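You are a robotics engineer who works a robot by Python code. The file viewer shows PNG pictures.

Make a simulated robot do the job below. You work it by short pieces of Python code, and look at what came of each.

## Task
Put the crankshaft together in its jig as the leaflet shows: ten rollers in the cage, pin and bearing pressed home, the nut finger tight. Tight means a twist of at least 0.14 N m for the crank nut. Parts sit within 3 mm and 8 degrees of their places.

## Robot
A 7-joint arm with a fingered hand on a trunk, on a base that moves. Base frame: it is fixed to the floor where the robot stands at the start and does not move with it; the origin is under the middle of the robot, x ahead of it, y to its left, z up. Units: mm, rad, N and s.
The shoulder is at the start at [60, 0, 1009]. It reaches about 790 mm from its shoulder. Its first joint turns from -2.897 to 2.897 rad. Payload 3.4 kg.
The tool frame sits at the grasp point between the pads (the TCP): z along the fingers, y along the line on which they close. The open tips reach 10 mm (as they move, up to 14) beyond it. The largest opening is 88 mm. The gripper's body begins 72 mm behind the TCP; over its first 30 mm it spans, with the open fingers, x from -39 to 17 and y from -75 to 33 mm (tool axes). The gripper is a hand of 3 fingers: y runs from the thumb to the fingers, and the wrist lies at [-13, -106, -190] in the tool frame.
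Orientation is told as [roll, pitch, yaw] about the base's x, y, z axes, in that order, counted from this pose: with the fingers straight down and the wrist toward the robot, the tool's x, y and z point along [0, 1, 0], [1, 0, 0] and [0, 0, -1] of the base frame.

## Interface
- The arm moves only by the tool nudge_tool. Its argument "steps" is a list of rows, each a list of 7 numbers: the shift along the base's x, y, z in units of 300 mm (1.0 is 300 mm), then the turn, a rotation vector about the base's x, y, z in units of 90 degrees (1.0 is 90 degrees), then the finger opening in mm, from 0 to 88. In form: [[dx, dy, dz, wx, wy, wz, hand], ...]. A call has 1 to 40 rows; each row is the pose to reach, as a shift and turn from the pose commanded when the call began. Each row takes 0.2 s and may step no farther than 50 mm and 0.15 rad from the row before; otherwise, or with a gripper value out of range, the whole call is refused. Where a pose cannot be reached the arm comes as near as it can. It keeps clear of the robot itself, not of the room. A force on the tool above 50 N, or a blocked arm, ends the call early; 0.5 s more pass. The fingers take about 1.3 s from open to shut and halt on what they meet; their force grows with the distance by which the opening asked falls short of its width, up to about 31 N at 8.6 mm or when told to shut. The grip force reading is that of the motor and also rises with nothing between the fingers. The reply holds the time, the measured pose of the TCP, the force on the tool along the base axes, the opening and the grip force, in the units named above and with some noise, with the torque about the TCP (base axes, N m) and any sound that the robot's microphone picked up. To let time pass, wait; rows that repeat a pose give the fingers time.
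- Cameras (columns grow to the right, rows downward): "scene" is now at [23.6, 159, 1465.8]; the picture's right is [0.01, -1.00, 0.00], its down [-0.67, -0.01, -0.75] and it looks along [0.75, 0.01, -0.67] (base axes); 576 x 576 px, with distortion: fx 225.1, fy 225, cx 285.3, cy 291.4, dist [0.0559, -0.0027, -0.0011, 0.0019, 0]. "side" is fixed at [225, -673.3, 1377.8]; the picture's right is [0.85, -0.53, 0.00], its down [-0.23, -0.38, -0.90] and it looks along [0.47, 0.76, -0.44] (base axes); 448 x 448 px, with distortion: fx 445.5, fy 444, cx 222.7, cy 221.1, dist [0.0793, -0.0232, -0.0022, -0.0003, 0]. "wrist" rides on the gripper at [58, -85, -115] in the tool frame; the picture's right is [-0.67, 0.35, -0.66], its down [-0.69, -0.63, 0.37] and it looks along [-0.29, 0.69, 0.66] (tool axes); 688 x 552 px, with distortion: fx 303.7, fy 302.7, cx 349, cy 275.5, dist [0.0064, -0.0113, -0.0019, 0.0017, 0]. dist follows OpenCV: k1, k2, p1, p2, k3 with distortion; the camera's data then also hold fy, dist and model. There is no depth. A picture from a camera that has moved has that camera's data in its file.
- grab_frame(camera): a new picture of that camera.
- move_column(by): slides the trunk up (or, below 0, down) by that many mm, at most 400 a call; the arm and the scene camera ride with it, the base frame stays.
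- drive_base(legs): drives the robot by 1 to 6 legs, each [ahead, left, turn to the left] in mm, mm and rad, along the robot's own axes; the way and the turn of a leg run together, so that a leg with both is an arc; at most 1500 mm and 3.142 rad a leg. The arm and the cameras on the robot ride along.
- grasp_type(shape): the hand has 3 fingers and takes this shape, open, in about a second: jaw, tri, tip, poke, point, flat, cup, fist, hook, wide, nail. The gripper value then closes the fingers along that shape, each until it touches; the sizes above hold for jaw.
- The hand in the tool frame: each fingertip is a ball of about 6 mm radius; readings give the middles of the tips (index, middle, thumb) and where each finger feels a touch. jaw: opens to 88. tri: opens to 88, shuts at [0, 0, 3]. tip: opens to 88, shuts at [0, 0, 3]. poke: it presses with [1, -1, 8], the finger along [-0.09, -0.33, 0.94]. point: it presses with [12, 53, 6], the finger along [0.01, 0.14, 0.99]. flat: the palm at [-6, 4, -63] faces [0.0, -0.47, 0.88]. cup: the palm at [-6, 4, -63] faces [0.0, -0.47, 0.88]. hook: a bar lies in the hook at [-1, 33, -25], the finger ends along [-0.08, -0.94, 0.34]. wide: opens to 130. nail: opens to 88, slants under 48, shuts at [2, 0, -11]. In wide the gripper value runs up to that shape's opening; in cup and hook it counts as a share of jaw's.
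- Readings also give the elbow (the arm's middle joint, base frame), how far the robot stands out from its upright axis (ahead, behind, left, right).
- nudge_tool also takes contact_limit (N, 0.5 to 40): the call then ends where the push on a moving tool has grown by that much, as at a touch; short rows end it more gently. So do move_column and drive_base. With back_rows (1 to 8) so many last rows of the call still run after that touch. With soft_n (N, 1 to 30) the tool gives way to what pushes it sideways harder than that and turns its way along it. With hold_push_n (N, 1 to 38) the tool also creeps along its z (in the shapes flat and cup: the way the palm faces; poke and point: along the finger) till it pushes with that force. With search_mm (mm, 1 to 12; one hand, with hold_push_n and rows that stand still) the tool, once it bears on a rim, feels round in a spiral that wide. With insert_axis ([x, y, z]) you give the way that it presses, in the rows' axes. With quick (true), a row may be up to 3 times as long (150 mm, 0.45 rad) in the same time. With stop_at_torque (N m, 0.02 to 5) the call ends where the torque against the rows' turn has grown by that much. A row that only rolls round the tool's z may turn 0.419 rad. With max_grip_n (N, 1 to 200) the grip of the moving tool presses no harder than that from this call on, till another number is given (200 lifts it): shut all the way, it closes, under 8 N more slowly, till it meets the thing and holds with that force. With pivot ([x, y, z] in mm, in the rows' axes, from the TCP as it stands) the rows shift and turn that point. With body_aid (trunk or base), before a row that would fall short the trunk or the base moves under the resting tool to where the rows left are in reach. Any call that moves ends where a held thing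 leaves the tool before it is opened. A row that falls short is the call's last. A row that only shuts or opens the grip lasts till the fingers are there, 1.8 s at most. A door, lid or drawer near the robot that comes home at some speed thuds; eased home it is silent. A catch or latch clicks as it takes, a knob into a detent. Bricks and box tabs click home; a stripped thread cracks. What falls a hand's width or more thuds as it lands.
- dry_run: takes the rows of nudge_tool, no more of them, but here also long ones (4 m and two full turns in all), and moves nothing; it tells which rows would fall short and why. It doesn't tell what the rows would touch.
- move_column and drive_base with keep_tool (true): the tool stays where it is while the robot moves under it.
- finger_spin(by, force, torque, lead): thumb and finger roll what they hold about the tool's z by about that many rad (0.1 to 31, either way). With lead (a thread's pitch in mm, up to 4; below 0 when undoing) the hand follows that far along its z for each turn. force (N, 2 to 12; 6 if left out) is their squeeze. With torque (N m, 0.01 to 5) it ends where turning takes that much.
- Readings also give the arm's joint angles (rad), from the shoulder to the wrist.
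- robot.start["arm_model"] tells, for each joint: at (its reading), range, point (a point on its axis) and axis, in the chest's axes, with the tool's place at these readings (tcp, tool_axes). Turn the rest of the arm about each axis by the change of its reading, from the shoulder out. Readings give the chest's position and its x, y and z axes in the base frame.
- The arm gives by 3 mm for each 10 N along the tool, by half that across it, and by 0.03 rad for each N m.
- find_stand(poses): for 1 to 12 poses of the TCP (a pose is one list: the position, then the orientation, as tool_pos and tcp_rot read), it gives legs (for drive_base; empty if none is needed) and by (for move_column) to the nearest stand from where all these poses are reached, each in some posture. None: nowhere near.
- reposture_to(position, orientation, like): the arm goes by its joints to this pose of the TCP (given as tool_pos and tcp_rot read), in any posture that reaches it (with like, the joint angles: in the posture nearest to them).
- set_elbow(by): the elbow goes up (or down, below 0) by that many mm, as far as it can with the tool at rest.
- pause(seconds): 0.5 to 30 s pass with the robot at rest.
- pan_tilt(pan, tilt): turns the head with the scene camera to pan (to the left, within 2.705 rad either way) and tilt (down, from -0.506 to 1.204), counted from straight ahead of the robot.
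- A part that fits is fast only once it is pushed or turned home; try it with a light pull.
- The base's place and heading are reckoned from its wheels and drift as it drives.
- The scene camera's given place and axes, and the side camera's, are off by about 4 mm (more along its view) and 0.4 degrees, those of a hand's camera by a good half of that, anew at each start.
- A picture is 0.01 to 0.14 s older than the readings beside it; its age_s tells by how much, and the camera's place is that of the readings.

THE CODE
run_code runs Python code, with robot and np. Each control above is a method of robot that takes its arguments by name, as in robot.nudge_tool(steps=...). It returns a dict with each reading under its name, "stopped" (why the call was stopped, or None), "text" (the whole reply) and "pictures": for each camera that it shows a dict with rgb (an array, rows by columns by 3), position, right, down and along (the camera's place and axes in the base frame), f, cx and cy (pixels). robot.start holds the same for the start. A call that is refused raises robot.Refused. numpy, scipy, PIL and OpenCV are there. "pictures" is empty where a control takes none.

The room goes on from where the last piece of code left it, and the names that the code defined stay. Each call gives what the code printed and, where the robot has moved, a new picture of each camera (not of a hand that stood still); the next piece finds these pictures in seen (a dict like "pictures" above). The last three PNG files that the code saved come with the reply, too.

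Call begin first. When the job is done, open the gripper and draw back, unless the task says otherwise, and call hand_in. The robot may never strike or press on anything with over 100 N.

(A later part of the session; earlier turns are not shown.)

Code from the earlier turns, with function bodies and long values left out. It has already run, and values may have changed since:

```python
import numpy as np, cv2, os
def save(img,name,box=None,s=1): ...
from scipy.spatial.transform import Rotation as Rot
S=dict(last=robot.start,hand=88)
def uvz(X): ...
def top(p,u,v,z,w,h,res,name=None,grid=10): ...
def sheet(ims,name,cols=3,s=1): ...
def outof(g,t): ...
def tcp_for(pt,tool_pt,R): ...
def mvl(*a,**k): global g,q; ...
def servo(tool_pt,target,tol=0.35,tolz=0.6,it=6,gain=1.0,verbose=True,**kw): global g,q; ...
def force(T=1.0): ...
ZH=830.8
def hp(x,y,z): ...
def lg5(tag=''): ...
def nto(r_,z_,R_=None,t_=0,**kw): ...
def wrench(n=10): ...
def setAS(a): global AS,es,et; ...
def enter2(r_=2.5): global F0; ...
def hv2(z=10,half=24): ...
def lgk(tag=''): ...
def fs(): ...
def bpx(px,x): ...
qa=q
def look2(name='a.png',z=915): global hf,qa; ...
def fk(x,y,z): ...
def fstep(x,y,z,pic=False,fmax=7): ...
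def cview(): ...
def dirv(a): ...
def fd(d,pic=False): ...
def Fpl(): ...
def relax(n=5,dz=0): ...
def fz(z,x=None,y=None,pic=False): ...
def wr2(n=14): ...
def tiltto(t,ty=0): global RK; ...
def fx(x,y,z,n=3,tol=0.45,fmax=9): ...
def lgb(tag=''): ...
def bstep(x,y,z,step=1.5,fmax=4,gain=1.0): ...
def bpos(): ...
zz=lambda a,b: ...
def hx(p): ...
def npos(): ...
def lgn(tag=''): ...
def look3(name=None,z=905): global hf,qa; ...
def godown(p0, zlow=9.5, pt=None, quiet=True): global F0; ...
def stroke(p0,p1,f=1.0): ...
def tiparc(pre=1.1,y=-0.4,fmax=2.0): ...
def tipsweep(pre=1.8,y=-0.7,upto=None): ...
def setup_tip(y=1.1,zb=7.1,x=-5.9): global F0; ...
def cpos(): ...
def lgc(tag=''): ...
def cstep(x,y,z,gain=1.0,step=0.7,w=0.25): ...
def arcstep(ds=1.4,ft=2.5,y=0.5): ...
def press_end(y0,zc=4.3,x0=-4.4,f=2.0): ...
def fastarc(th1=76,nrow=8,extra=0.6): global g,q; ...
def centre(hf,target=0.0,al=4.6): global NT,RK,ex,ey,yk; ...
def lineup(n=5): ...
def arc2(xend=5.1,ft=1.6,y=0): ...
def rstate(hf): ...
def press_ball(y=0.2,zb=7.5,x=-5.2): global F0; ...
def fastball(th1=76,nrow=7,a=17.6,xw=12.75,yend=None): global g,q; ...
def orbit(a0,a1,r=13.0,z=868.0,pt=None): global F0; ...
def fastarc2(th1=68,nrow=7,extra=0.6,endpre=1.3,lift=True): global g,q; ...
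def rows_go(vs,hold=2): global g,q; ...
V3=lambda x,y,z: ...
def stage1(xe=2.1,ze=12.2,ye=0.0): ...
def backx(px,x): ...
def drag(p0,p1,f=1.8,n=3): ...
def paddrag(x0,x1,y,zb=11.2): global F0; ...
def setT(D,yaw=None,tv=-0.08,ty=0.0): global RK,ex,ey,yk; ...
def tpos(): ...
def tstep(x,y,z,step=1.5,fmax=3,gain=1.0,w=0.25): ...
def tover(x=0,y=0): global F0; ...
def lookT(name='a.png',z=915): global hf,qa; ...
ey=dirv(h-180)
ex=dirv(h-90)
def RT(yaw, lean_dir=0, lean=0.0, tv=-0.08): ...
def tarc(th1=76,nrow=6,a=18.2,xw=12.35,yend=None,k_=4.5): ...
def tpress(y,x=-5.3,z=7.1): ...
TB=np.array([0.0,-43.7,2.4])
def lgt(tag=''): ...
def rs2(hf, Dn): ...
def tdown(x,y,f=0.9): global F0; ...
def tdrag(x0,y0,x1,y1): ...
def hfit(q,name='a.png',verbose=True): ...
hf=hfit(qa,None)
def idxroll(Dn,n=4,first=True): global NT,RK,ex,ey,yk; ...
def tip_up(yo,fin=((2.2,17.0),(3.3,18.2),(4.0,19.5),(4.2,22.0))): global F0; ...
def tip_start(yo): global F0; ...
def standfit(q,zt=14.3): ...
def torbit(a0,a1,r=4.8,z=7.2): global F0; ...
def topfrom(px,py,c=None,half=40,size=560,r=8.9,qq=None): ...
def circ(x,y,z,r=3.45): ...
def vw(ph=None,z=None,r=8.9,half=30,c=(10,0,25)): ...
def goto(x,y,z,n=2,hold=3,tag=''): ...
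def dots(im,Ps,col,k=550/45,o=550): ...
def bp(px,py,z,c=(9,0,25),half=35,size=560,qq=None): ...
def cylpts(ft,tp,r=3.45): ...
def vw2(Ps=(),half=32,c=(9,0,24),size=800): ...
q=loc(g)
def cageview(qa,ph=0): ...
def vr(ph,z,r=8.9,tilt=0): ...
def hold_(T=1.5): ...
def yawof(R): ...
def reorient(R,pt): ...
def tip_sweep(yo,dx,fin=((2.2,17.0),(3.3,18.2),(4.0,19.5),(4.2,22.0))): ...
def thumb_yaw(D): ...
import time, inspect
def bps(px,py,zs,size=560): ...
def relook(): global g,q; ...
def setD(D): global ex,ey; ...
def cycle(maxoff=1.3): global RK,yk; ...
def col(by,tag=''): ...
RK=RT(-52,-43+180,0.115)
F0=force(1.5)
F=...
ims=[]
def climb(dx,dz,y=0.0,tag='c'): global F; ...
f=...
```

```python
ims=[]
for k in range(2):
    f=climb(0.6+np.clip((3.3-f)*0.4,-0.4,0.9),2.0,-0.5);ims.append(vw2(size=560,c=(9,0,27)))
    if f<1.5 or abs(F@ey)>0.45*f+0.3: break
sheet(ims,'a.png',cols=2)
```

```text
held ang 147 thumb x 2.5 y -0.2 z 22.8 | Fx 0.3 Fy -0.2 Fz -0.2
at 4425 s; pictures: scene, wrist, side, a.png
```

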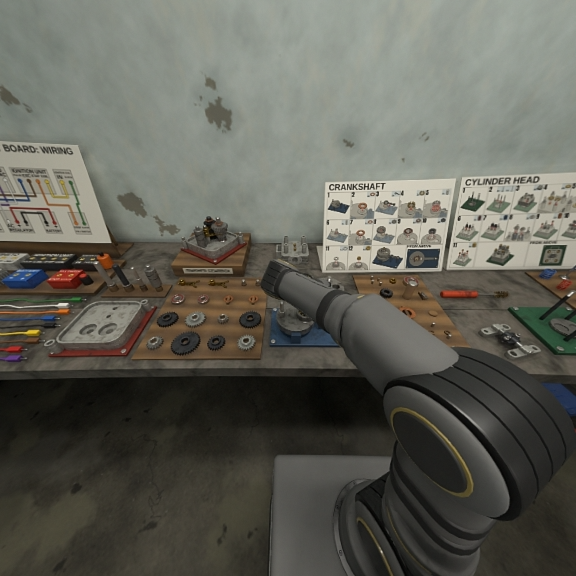

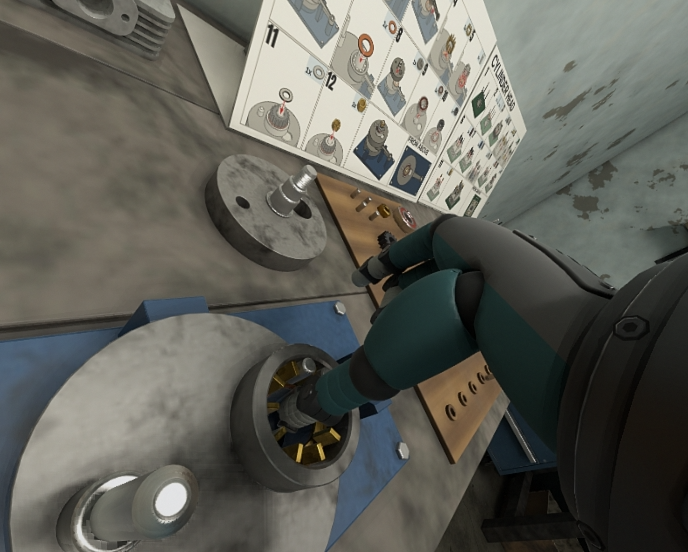

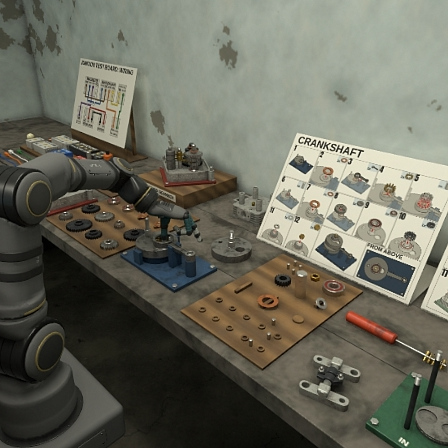

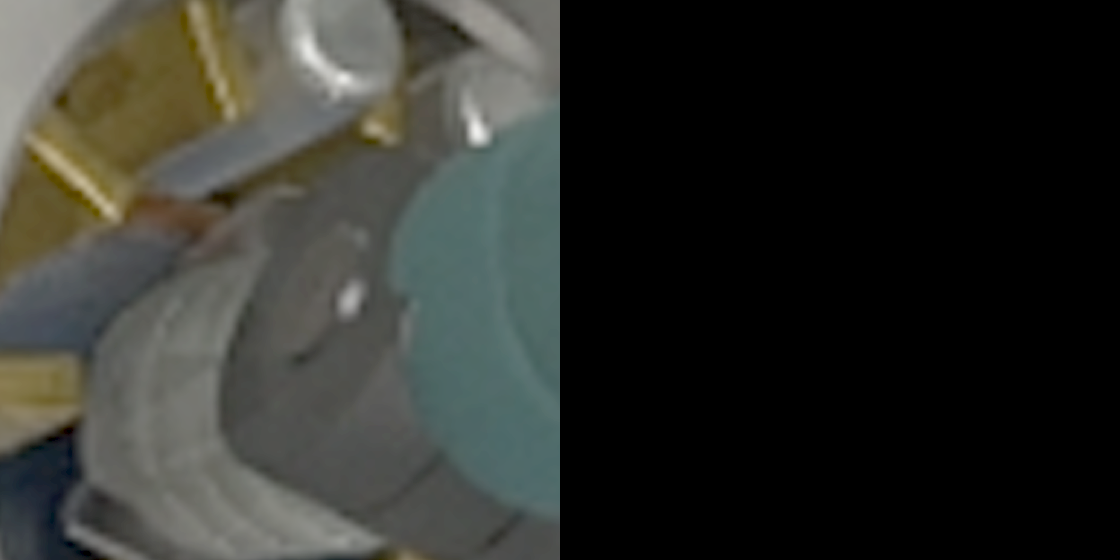

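```python
col(22)
save(lookT(None),'b.png'); c=standfit(qa)
```

```text
thumb x 2.6 y -0.6 z 44.8 | Fx -0.4 Fy -0.3 Fz 0.4   
c [ 4.2 -5.9] head 264 along 5.4 off 4.8 len 5.3 wid 4.8 dn 0.4
standing at [ 3.6 -4.9] ang -54 r 6.1 area 18.0
at 4429 s; pictures: scene, wrist, side, b.png
```

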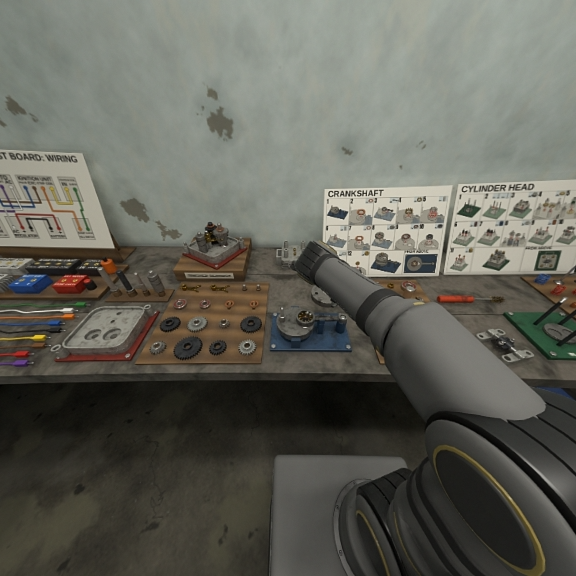

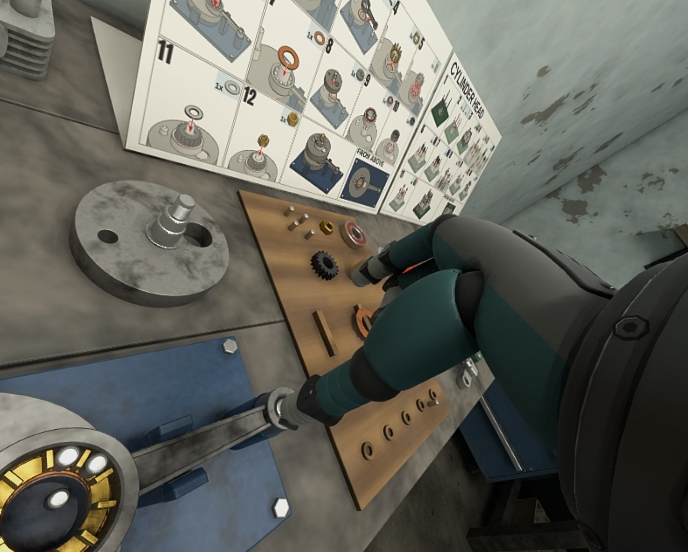

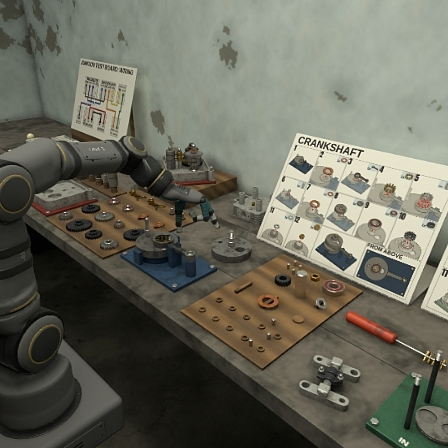

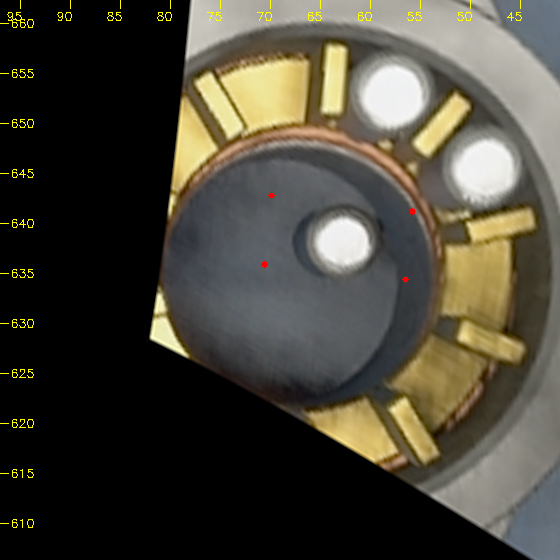

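```python
def pushto(c,tgt_ang,yaw,z=10.5):
    global RK,F0
    tg=8.9*dirv(tgt_ang)[:2];d=tg-c;s=np.linalg.norm(d);d/=s;a=np.degrees(np.arctan2(d[1],d[0]));p0=c-9.9*d;p1=tg-8.9*d
    print('dir %.0f start'%a,p0.round(1),'end',p1.round(1));setD(a);RK=RT(yaw,0,0.0)
    P=lambda p,z_: hp(p[0],p[1],z_)
    mvl(d=(0,0,10));mvl(tcp_for(P(p0*0.5,62),TB,RK),RK);mvl(d=P(p0*0.5,45)-outof(q,TB),step=8);F0=force(1.0)
    mvl(d=P(p0*0.8,26)-outof(q,TB),step=4,contact_limit=5);servo(TB,P(p0,22),tol=0.5,tolz=1.5,it=3,verbose=False);lgt()
    col(z-tpos()[2]);c_=outof(q,TB)
    rows_go([P(p0+(p1-p0)*k/4,z)-c_ for k in (1,2,3,4)],hold=3);lgt('pushed')
    mvl(d=P(p1-2.8*d,z+1)-outof(q,TB),step=1.5);mvl(d=(0,0,14),step=4)
pushto(c,-43,-42)
save(lookT(None),'b.png');c=standfit(qa)
```

```text
dir -22 start [-5.6 -1.2] end [-1.7 -2.8]
 thumb x -4.8 y -3.1 z 21.4 | Fx 0.1 Fy -0.5 Fz -0.1   
 thumb x -4.1 y -3.0 z 10.7 | Fx -0.3 Fy 0.1 Fz -0.1   
pushed thumb x -1.5 y -3.9 z 9.9 | Fx -0.2 Fy 0.1 Fz -0.3   
c [ 8.9 -5.7] head 271 along 5.9 off 8.8 len 5.0 wid 4.7 dn 1.4
standing at [ 7.1 -4.9] ang -35 r 8.6 area 17.1
at 4444 s; pictures: scene, wrist, side, b.png
```

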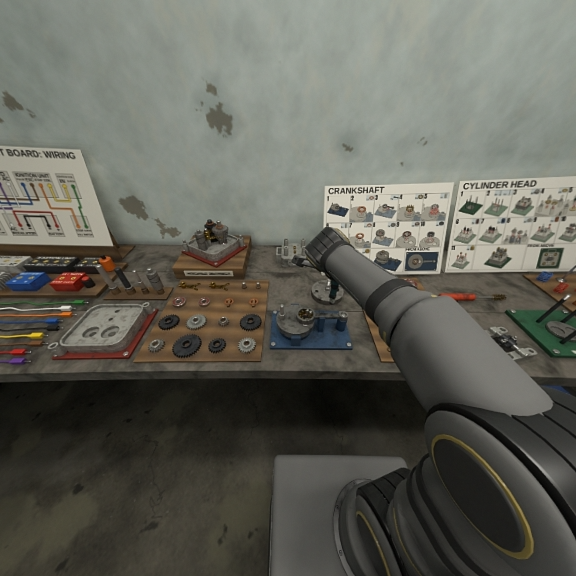

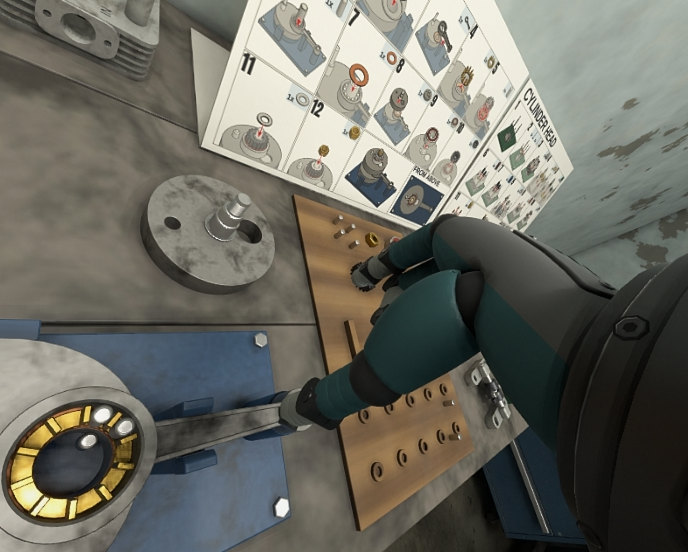

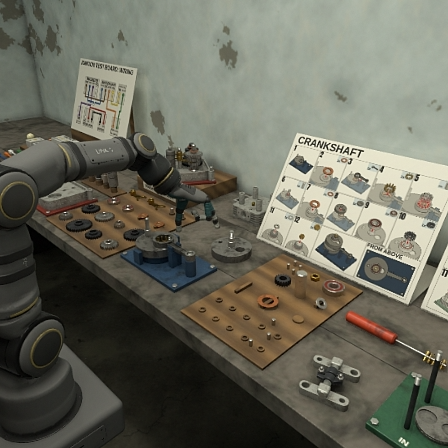

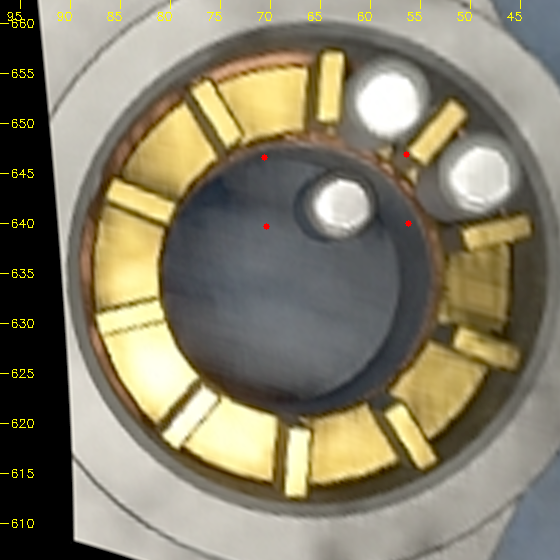

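```python
cageview(qa,-4)
```

```text
at 4444 s; pictures: a.png
```

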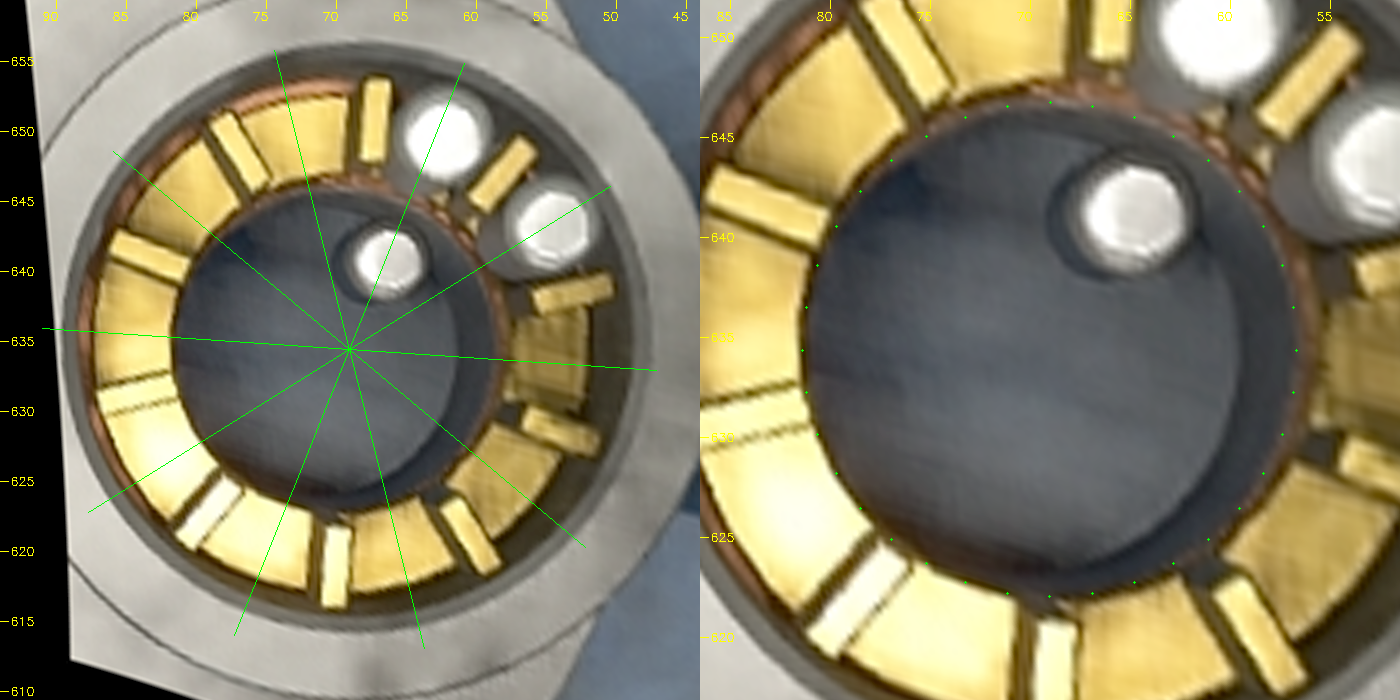

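```python
setD(-36);RK=RT(-52,-36+180,0.115);yk=np.radians(-52)
mvl(d=(0,0,10));tover(1,0)
mvl(d=fk(2,0,24)-outof(q,TB),step=4);servo(TB,fk(3,0,22.3),tol=0.6,tolz=0.8,it=3,verbose=False);lgt()
for x in (5.5,6.6,7.3):
    if not tstep(x,0,22.3,fmax=1.0): break
def behind(x=-2.2,y=-0.2):
    global F0
    tstep(x,y,22);servo(TB,fk(x,y,22),tol=0.5,tolz=1.0,it=3,verbose=False);F0=force(1.5);lgt()
    for z in (12,6.4): col(z-tpos()[2])
def press(ft=2.7,y=-0.3,z=5.9):
    global F
    goto(0.1,y,z,tag='press');F=hold_(1.0);relook()
    for k in range(5):
        b=tpos();f=-(F@ex)
        if ft-0.6<f<ft+0.9 and abs(b[1]-y)<0.3: break
        rows_go([V3(np.clip((ft-f)*0.45,-0.5,0.8),(y-b[1])*0.6,0)],hold=3);F=hold_(1.0);relook();lgt()
behind();press()
save(vr(0,14.2),'a.png')
```

```text
over thumb x 1.3 y 0.5 z 45.8 | Fx 0.0 Fy 0.0 Fz 0.0   
 thumb x 3.4 y -0.4 z 22.2 | Fx 0.6 Fy -0.2 Fz 0.1   
 thumb x 5.6 y 0.4 z 21.8 | Fx 0.2 Fy 0.1 Fz -0.0   
 thumb x 6.0 y -0.9 z 22.6 | Fx -0.1 Fy -0.1 Fz 0.2   
 thumb x 7.2 y -0.1 z 22.5 | Fx -0.7 Fy -0.1 Fz 0.1 touch dx 5.0 dy -0.5 dz -3.0  
 thumb x -1.3 y -0.0 z 22.7 | Fx 0.0 Fy -0.1 Fz -0.0   
 thumb x -2.0 y 0.3 z 21.3 | Fx 0.0 Fy 0.0 Fz 0.0   
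 thumb x -2.1 y -0.3 z 13.2 | Fx 0.2 Fy -0.2 Fz 0.2   
 thumb x -2.1 y 0.1 z 6.0 | Fx -0.2 Fy 0.6 Fz 0.1   
press thumb x -0.8 y -0.7 z 5.9 | Fx -0.3 Fy 0.1 Fz 0.4 touch dx 3.5 dy 1.6 dz -1.5  
held ang 2 thumb x -0.8 y -0.7 z 5.9 | Fx -1.2 Fy -0.0 Fz 0.4 touch dx 0.8 dy 1.5 dz -3.3  
held ang 15 thumb x 0.0 y -0.2 z 5.7 | Fx -1.8 Fy -0.5 Fz 0.3 touch dx 3.3 dy 0.5 dz -1.3  
 thumb x -0.0 y -0.1 z 5.9 | Fx -1.8 Fy -0.5 Fz 0.3 touch dx 3.3 dy 0.5 dz -1.3  
held ang 10 thumb x -0.3 y -0.2 z 5.8 | Fx -2.5 Fy -0.4 Fz 0.1 touch dx 3.0 dy 1.1 dz -1.5  
 thumb x -0.2 y -0.1 z 5.8 | Fx -2.5 Fy -0.4 Fz 0.1 touch dx 3.0 dy 1.1 dz -1.5
at 4468 s; pictures: scene, wrist, side, a.png
```

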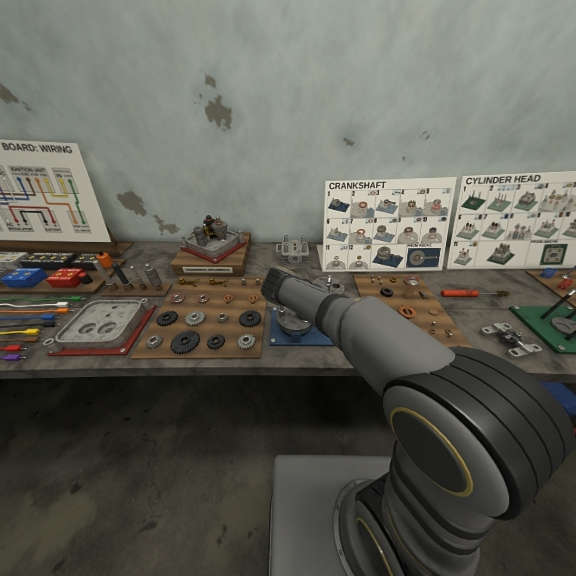

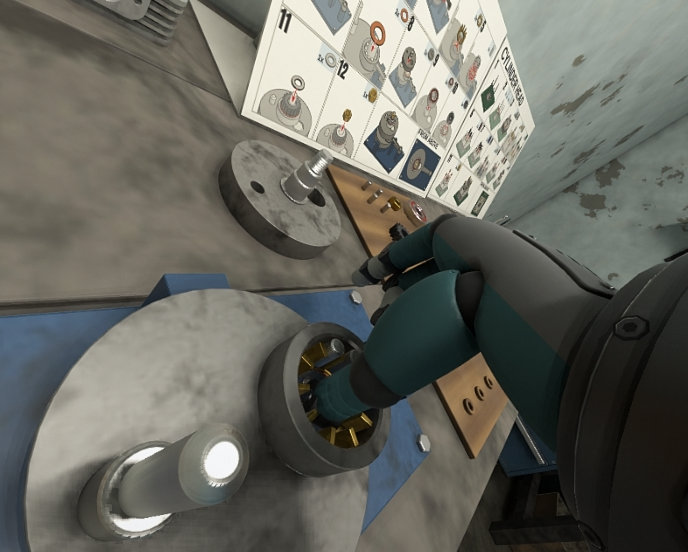

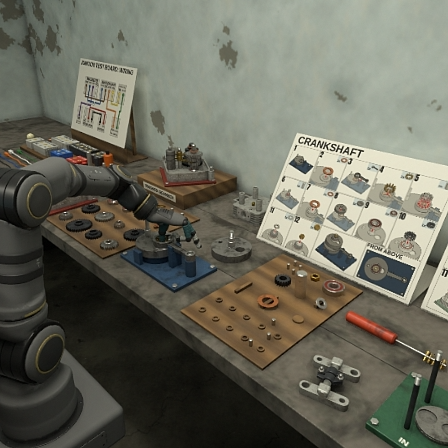

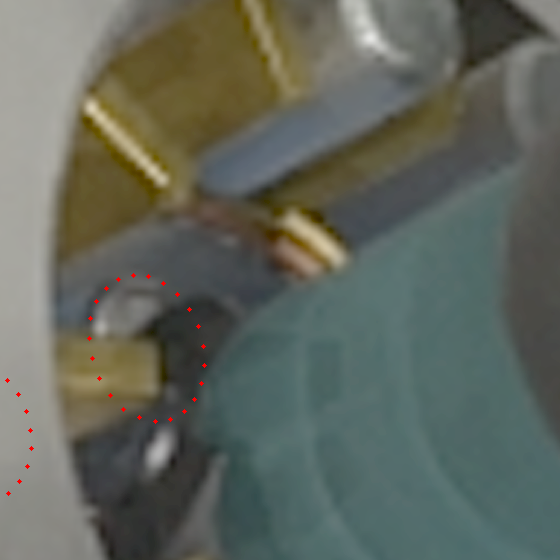

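```python
rows_go([V3(0.2,0,5),V3(0.5,0,10),V3(1.4,0,14.5),V3(2.3,0,18.5),V3(2.8,0,22.5)],hold=2);lgt('swept')
sheet([vw2(size=700,c=(9,0,30),half=40)],'a.png',cols=1)
```

```text
swept thumb x 3.6 y -0.1 z 28.6 | Fx -0.6 Fy -0.1 Fz -0.2
at 4470 s; pictures: scene, wrist, side, a.png
```

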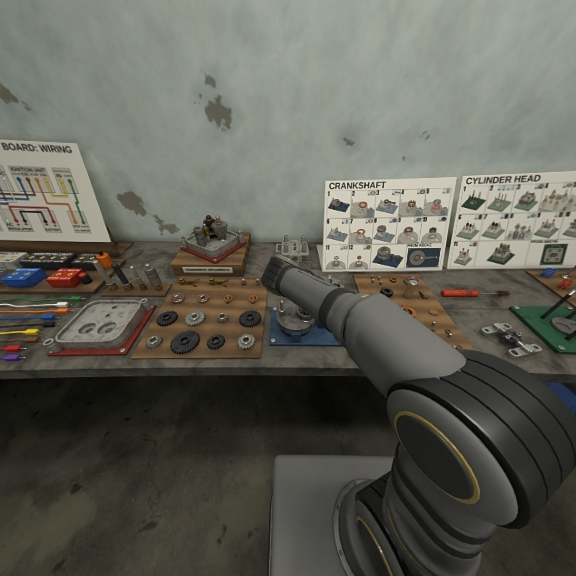

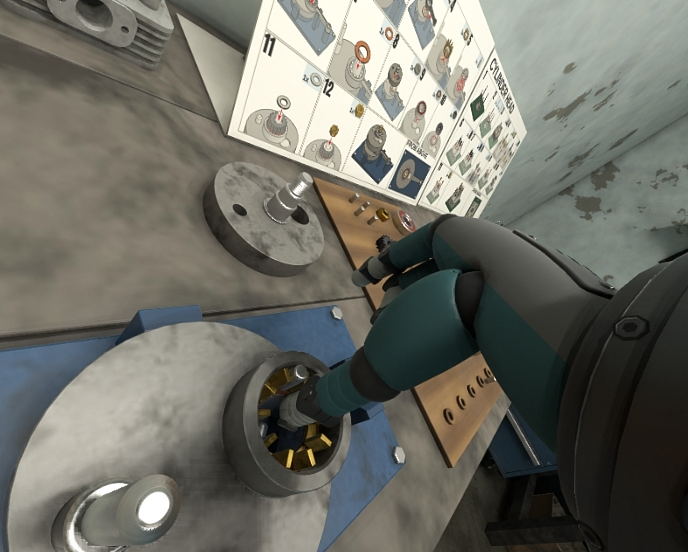

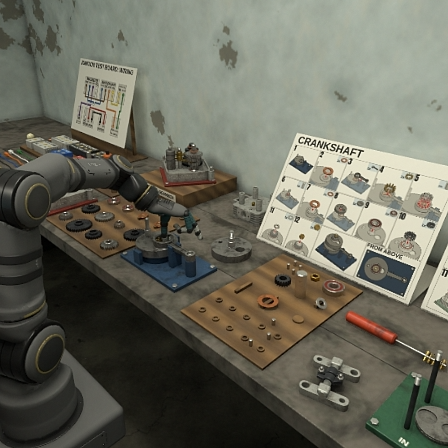

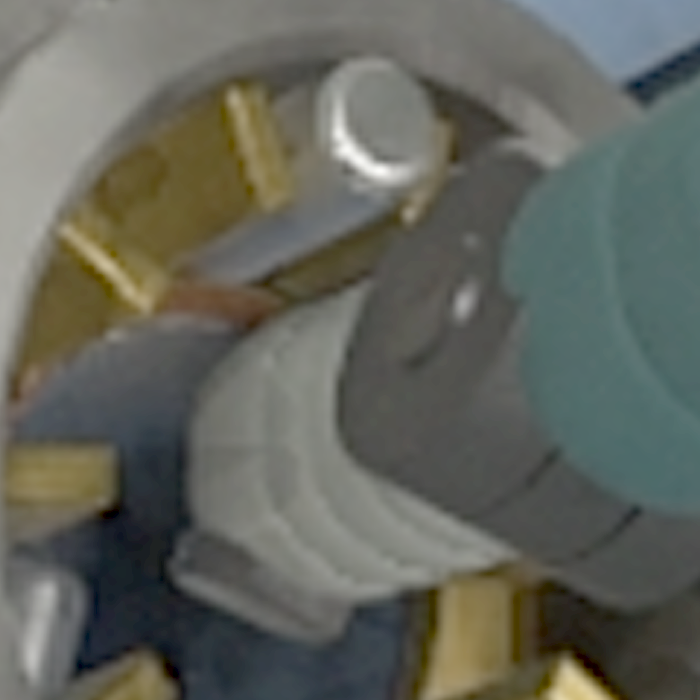

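```python
col(20);save(lookT(None),'b.png')
WC=np.array([636.0,100.0]);nrm=-25
setD(nrm+180);RK=RT(35,nrm+180,0.28);reorient(RK,TB)
rim=np.r_[WC+51*dirv(nrm)[:2],ZH+20.5]
def rp(): p_=outof(q,TB)-rim;return np.array([p_@ex,p_@ey,p_[2]])
mvl(d=rim+V3(-14,0,50)-outof(q,TB));mvl(d=rim+V3(-14,0,-8)-outof(q,TB),step=6,contact_limit=4);F0=force(2);print(rp().round(1),S['last']['stopped'])
mvl(d=V3(7,0,0),step=0.7,contact_limit=2.0);F=force(1)-F0;relook();print(rp().round(1),(F@ex).round(1),F[2].round(1),S['last']['touch'],S['last']['stopped'])
```

```text
thumb x 4.3 y -0.6 z 47.8 | Fx -0.4 Fy 1.0 Fz 0.1   
c [-1.8  2.3] head 141 along 2.9 off -0.6 len 11.9 wid 1.7 dn -0.3
[-13.6   0.5  -8.3] None
at [721.77 100.31 854.3 ] cmd [722.17 100.37 855.1 ] t 4488.6 gap 76.1 grip 0.0 tips [[0.5, 43.3, 4.3], [-8.7, -2.1, -39.9], [-0.5, -42.6, 3.8]] touch [None, None, [5.0, -46.2, -5.9]] F [2.8, 0.3, 2.1] T [-0.03, 0.04, 0.06] stop stopped in row 10: the force on the tool changed by as much as was asked; the commanded pose now lies on the row's line, as far along as the tool got
[-8.2 -0.2 -7.8] -3.4 1.3 [None, None, [5.2, -45.9, -6.7]] None
at 4490 s; pictures: scene, wrist, side, b.png
```

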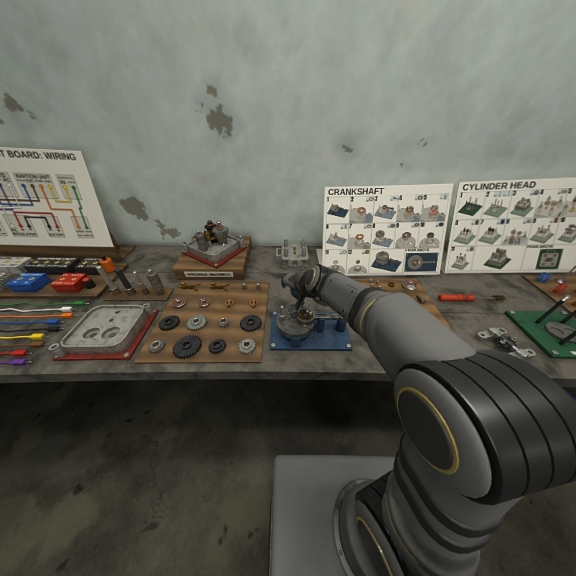

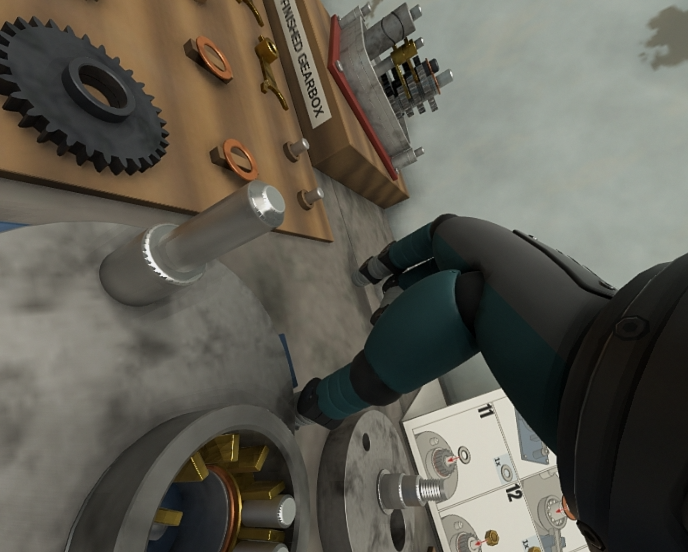

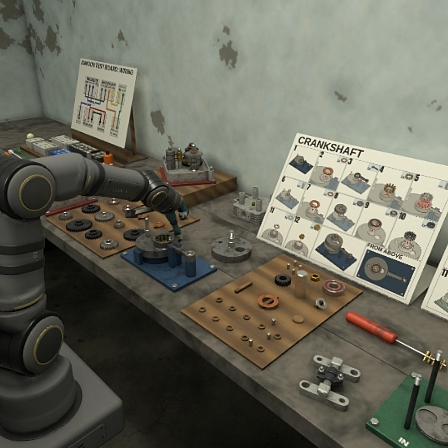

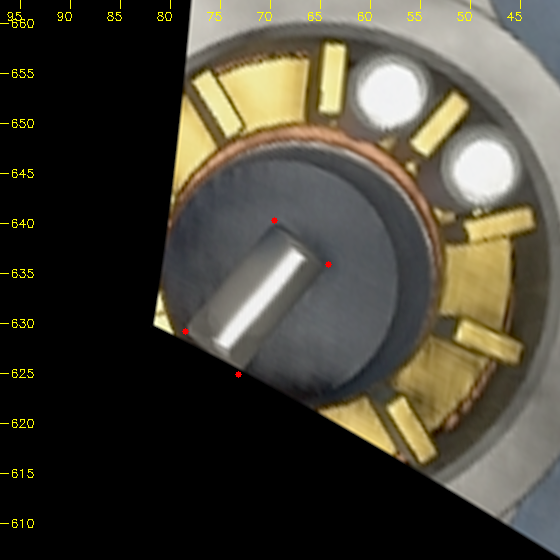

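```python
ax_=np.array([np.sin(0.28),np.cos(0.28)]);nn_=np.array([np.cos(0.28),-np.sin(0.28)])
def rd(tag):
    L=S['last'];Fi=uvz(np.array(L['ft_force']))-F0;Fm=fs()-F0;F2=force(0.8)-F0
    f=lambda F:(round(-(np.array([F@ex,F[2]])@nn_),1),round(np.array([F@ex,F[2]])@ax_,1))
    print(tag,rp().round(1),'N,T inst',f(Fi),'mean',f(Fm),'later',f(F2),L['touch'][2] if L.get('touch') else None)
for s in (-3,3,3,-3,-3):
    rows_go([V3(ax_[0]*s*k/2,0,ax_[1]*s*k/2) for k in (1,2)],hold=2);rd(s)
mvl(d=V3(-6,0,0),step=2);mvl(d=(0,0,50))
```

```text
-3 [ -9.9  -0.2 -10.3] N,T inst (np.float64(5.2), np.float64(1.6)) mean (np.float64(4.5), np.float64(1.4)) later (np.float64(4.7), np.float64(2.2)) [4.8, -47.3, -8.8]
3 [-9.5 -0.5 -7.8] N,T inst (np.float64(3.6), np.float64(-2.0)) mean (np.float64(4.2), np.float64(-1.2)) later (np.float64(4.4), np.float64(-1.1)) [6.4, -47.4, -6.1]
3 [-8.2 -0.1 -5.3] N,T inst (np.float64(2.8), np.float64(-0.5)) mean (np.float64(3.5), np.float64(-1.0)) later (np.float64(4.0), np.float64(-1.1)) [4.7, -47.3, -3.2]
-3 [-9.  -0.1 -6.4] N,T inst (np.float64(3.6), np.float64(0.9)) mean (np.float64(4.0), np.float64(1.6)) later (np.float64(3.8), np.float64(1.2)) [4.7, -47.4, -4.6]
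-3 [-9.1 -0.1 -9.9] N,T inst (np.float64(3.0), np.float64(0.7)) mean (np.float64(3.3), np.float64(1.5)) later (np.float64(2.9), np.float64(1.5)) [4.5, -45.6, -7.5]
at 4501 s; pictures: scene, wrist, side
```

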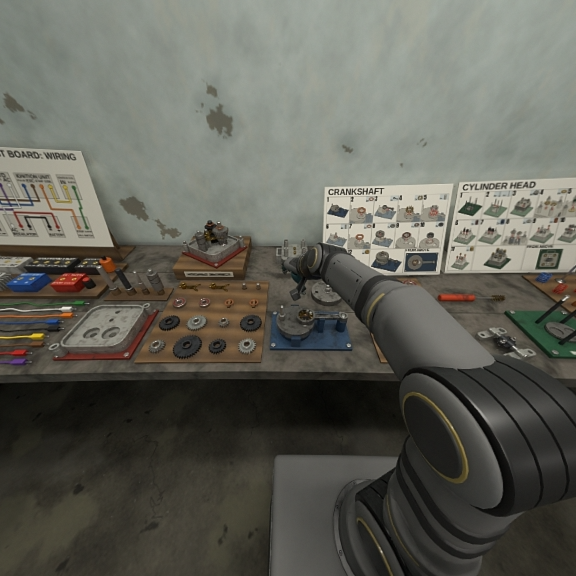

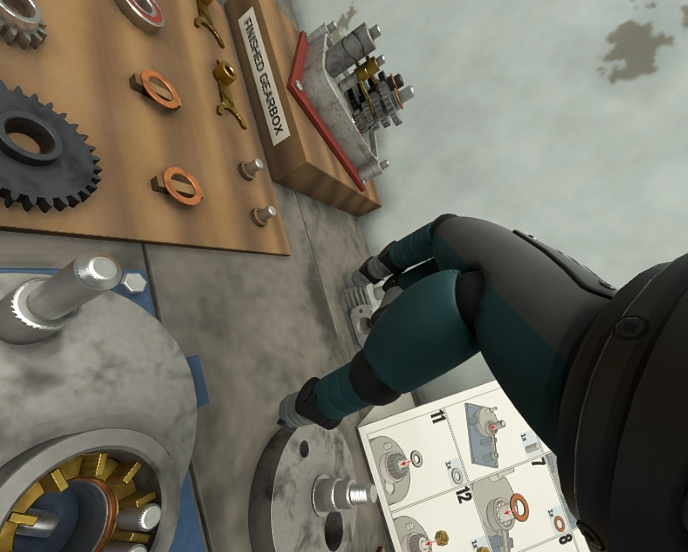

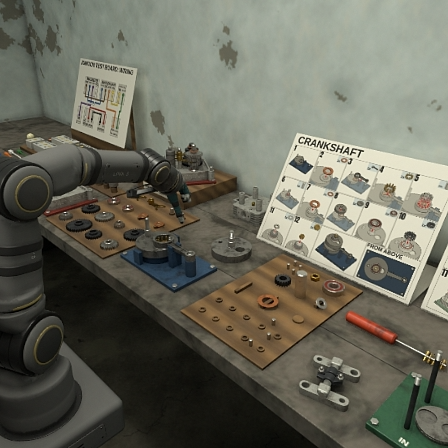

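```python
setD(20);RK=RT(20,20,0.22)
mvl(d=(0,0,45));mvl(tcp_for(np.array([635.5,131.5,935])+V3(-25,0,0),TB,RK),RK)
sheet([top(q,635.5,131.5,z_,40,40,12,grid=5) for z_ in (897,900)],'a.png',cols=2)
```

```text
at 4503 s; pictures: scene, wrist, side, a.png
```

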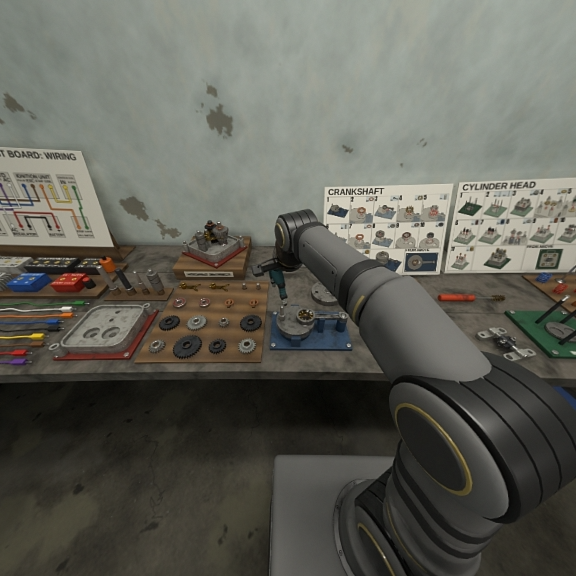

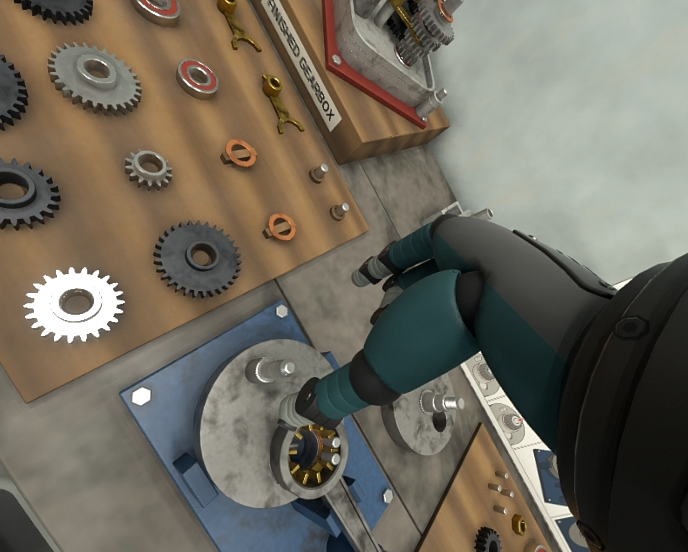

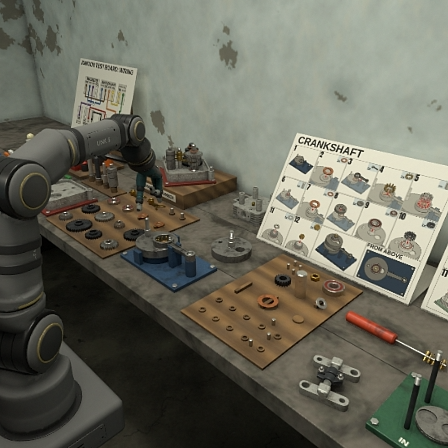

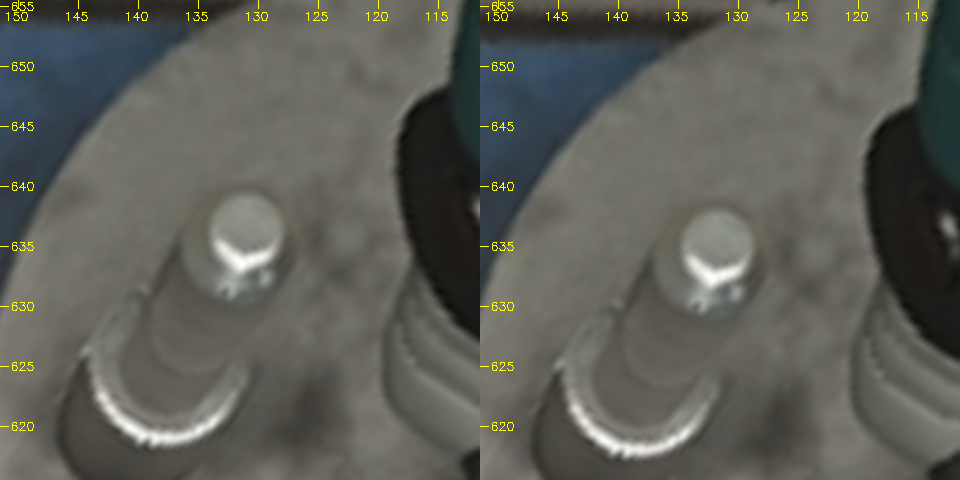

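```python
rim=np.array([635.5,131.6,894.5])+V3(-5,0,0)
mvl(d=rim+V3(-14,0,10)-outof(q,TB));mvl(d=rim+V3(-13,0,-9)-outof(q,TB),step=6,contact_limit=4);servo(TB,rim+V3(-12,0,-9),tol=0.4,tolz=1,it=3,verbose=False);F0=force(2);print(rp().round(1),S['last']['stopped'])
mvl(d=V3(7,0,0),step=0.7,contact_limit=2.0);F=force(1)-F0;relook();print(rp().round(1),(F@ex).round(1),(F@ey).round(1),F[2].round(1),S['last']['touch'])
ax_=np.array([np.sin(0.22),np.cos(0.22)]);nn_=np.array([np.cos(0.22),-np.sin(0.22)])
for s in (-3,3,2.5,2.5,-3,-3):
    rows_go([V3(ax_[0]*s*k/2,0,ax_[1]*s*k/2) for k in (1,2)],hold=2);rd(s)
mvl(d=V3(-6,0,0),step=2);mvl(d=(0,0,50))
```

```text
[-11.7  -0.2  -9.3] None
at [664.8  140.75 880.92] cmd [664.71 140.77 880.95] t 4510.1 gap 77.3 grip 0.1 tips [[0.5, 43.3, 4.3], [-8.7, -2.1, -39.9], [0.0, -45.6, 1.8]] touch [None, None, [1.5, -39.8, -11.1]] F [-3.3, -1.5, 0.8] T [-0.01, -0.01, -0.01] stop stopped in row 8: the force on the tool changed by as much as was asked; the commanded pose now lies on the row's line, as far along as the tool got
[ -8.3  -0.  -10. ] -3.4 -0.2 -0.1 [None, None, [0.1, -38.9, -12.1]]
-3 [ -8.7  -0.8 -11.1] N,T inst (np.float64(3.1), np.float64(3.5)) mean (np.float64(3.5), np.float64(2.9)) later (np.float64(3.4), np.float64(3.2)) [1.4, -38.4, -13.1]
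3 [-9.5 -0.7 -9.4] N,T inst (np.float64(4.3), np.float64(-0.4)) mean (np.float64(4.4), np.float64(0.6)) later (np.float64(3.7), np.float64(-1.0)) [1.0, -37.9, -11.8]
2.5 [-8.2 -0.7 -8.4] N,T inst (np.float64(3.3), np.float64(-1.6)) mean (np.float64(3.0), np.float64(-1.9)) later (np.float64(2.7), np.float64(-1.5)) [0.8, -39.0, -9.9]
2.5 [-7.9 -1.  -6.2] N,T inst (np.float64(3.1), np.float64(-0.7)) mean (np.float64(4.0), np.float64(-1.6)) later (np.float64(4.0), np.float64(-1.6)) [0.7, -39.6, -8.0]
-3 [-8.6 -0.7 -7.8] N,T inst (np.float64(2.3), np.float64(-0.1)) mean (np.float64(3.4), np.float64(0.4)) later (np.float64(3.0), np.float64(0.5)) [1.4, -37.7, -9.9]
-3 [-8.8 -0.4 -9.8] N,T inst (np.float64(3.3), np.float64(2.9)) mean (np.float64(3.3), np.float64(2.4)) later (np.float64(3.8), np.float64(2.4)) [0.8, -37.6, -11.4]
at 4525 s; pictures: scene, wrist, side
```

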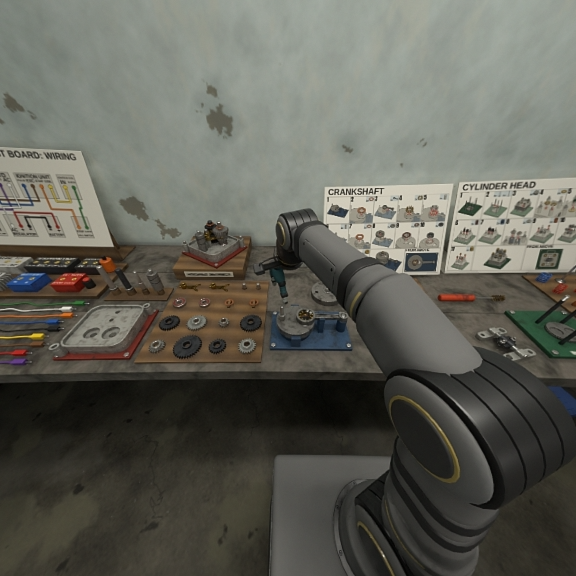

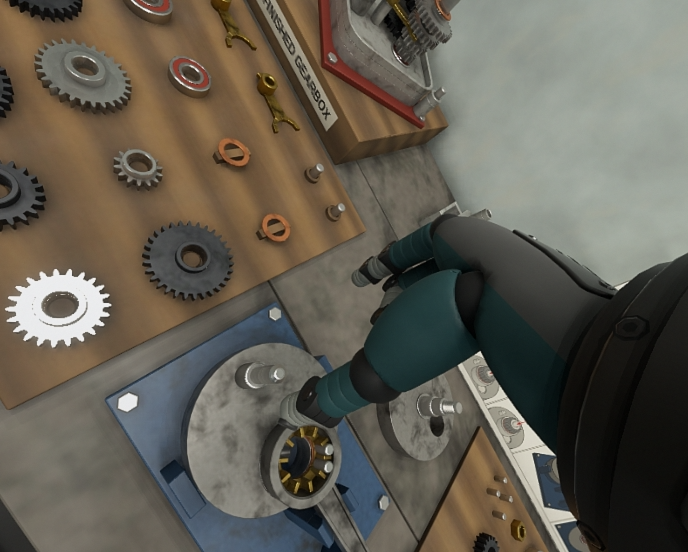

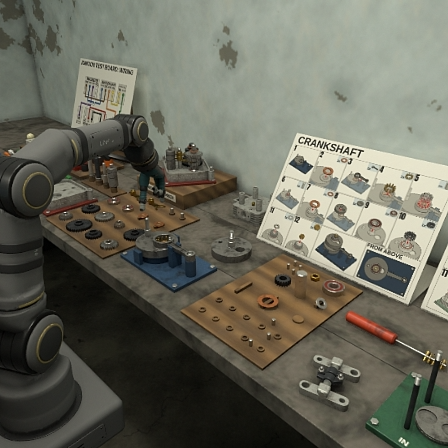

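```python
t0=time.time()
def tipit(y=None):
    global RK,yk
    h=(np.degrees(hf['h'])+40)%180-40;h,off,al=rs2(hf,h)
    if al<0: h+=180
    h,off,al=rs2(hf,h);setD(h);y=thumb_yaw(h) if y is None else y;yk=np.radians(y);RK=RT(y,h,0.02);print('D %.0f off %.1f al %.1f yaw %.0f'%(h,off,al,y))
    if abs(off)>1.6: return 'off'
    if np.linalg.norm(Rot.from_matrix(RK@S['cR'].T).as_rotvec())>0.1: reorient(RK,TB);lookT(None);h,off,al=rs2(hf,h);setD(h)
    mvl(d=(0,0,15))
    for k in range(3):
        if al>=3.8 or abs(off)>1.6: break
        x0=max(al-6.0,-4.6);tdrag(x0,off,x0+6.0-al,off);lookT(None);h,off,al=rs2(hf,h);setD(h);mvl(d=(0,0,15))
    if al<3.8 or abs(off)>1.6: return 'off'
    dx=tip_start(off)
    if dx is not None: tip_sweep(off,max(dx,-0.2))
    mvl(d=-2*ex+np.array([0,0,6]),step=3,hold=1);save(lookT(None),'a.png');return 'up' if hf['len']<8 else 'lying'
print(tipit(),time.time()-t0,S['last']['joint angles'])
```

```text
D 141 off -0.6 al 2.9 yaw 141
at [630.66  68.56 978.14] cmd [630.61  69.01 978.8 ] t 4531.6 gap 76.9 grip 0.2 tips [[0.5, 43.3, 4.3], [-8.7, -2.1, -39.9], [0.1, -42.7, 3.3]] touch None F [0.4, -0.4, 0.1] T [-0.04, -0.01, 0.01] stop None
c [-1.4  2.2] head 143 along 2.5 off -0.9 len 12.0 wid 1.8 dn -0.2
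over thumb x -1.9 y -0.6 z 45.0 | Fx 0.0 Fy 0.0 Fz 0.0   
 thumb x -3.2 y -1.3 z 12.7 | Fx -0.1 Fy -0.2 Fz 0.5 touch dx 0.9 dy 0.8 dz -6.7  
 thumb x -3.5 y -0.8 z 11.8 | Fx 0.3 Fy 0.0 Fz 1.4 touch dx -0.3 dy -0.2 dz -5.0  
drag thumb x -0.4 y -1.0 z 12.0 | Fx -0.4 Fy -0.3 Fz 1.0 touch dx -0.1 dy 1.5 dz -6.5  
c [-3.6  2.3] head 142 along 4.2 off 0.4 len 11.7 wid 1.8 dn -0.1
over thumb x -2.4 y 0.8 z 44.7 | Fx 0.0 Fy 0.0 Fz 0.0   
set thumb x -5.7 y 0.8 z 14.0 | Fx 0.0 Fy 0.0 Fz 0.0   
 thumb x -5.5 y 0.8 z 10.8 | Fx 0.2 Fy -0.1 Fz 1.3 touch dx -0.2 dy 1.5 dz -3.3  
 thumb x -4.9 y 0.0 z 7.4 | Fx -1.2 Fy -0.2 Fz 3.4 touch dx 2.1 dy -0.2 dz -1.8  
 thumb x -5.7 y 0.5 z 5.8 | Fx -2.2 Fy -0.5 Fz 2.9 touch dx 0.5 dy 0.3 dz 0.4  
 thumb x -5.3 y 0.2 z 5.2 | Fx -3.5 Fy -0.7 Fz 2.6 touch dx -0.3 dy 1.1 dz -1.3  
 thumb x -5.3 y 0.0 z 5.2 | Fx -5.0 Fy -0.5 Fz 1.9 touch dx 0.7 dy 0.9 dz -0.6  
s1 thumb x -1.0 y 1.1 z 14.7 | Fx -5.3 Fy 1.5 Fz 5.7 touch dx 3.6 dy 0.5 dz -2.8  
fin thumb x 5.8 y 0.1 z 21.0 | Fx -0.9 Fy 0.2 Fz 0.0 touch dx 5.6 dy 0.4 dz -1.7  
c [-7.6  8. ] head 52 along 1.6 off 10.9 len 5.4 wid 4.6 dn 1.1
up 142.21539664268494 [0.246, 0.634, 0.932, 1.1, 0.187, 1.829, -1.796]
at 4584 s; pictures: scene, wrist, side, a.png
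```

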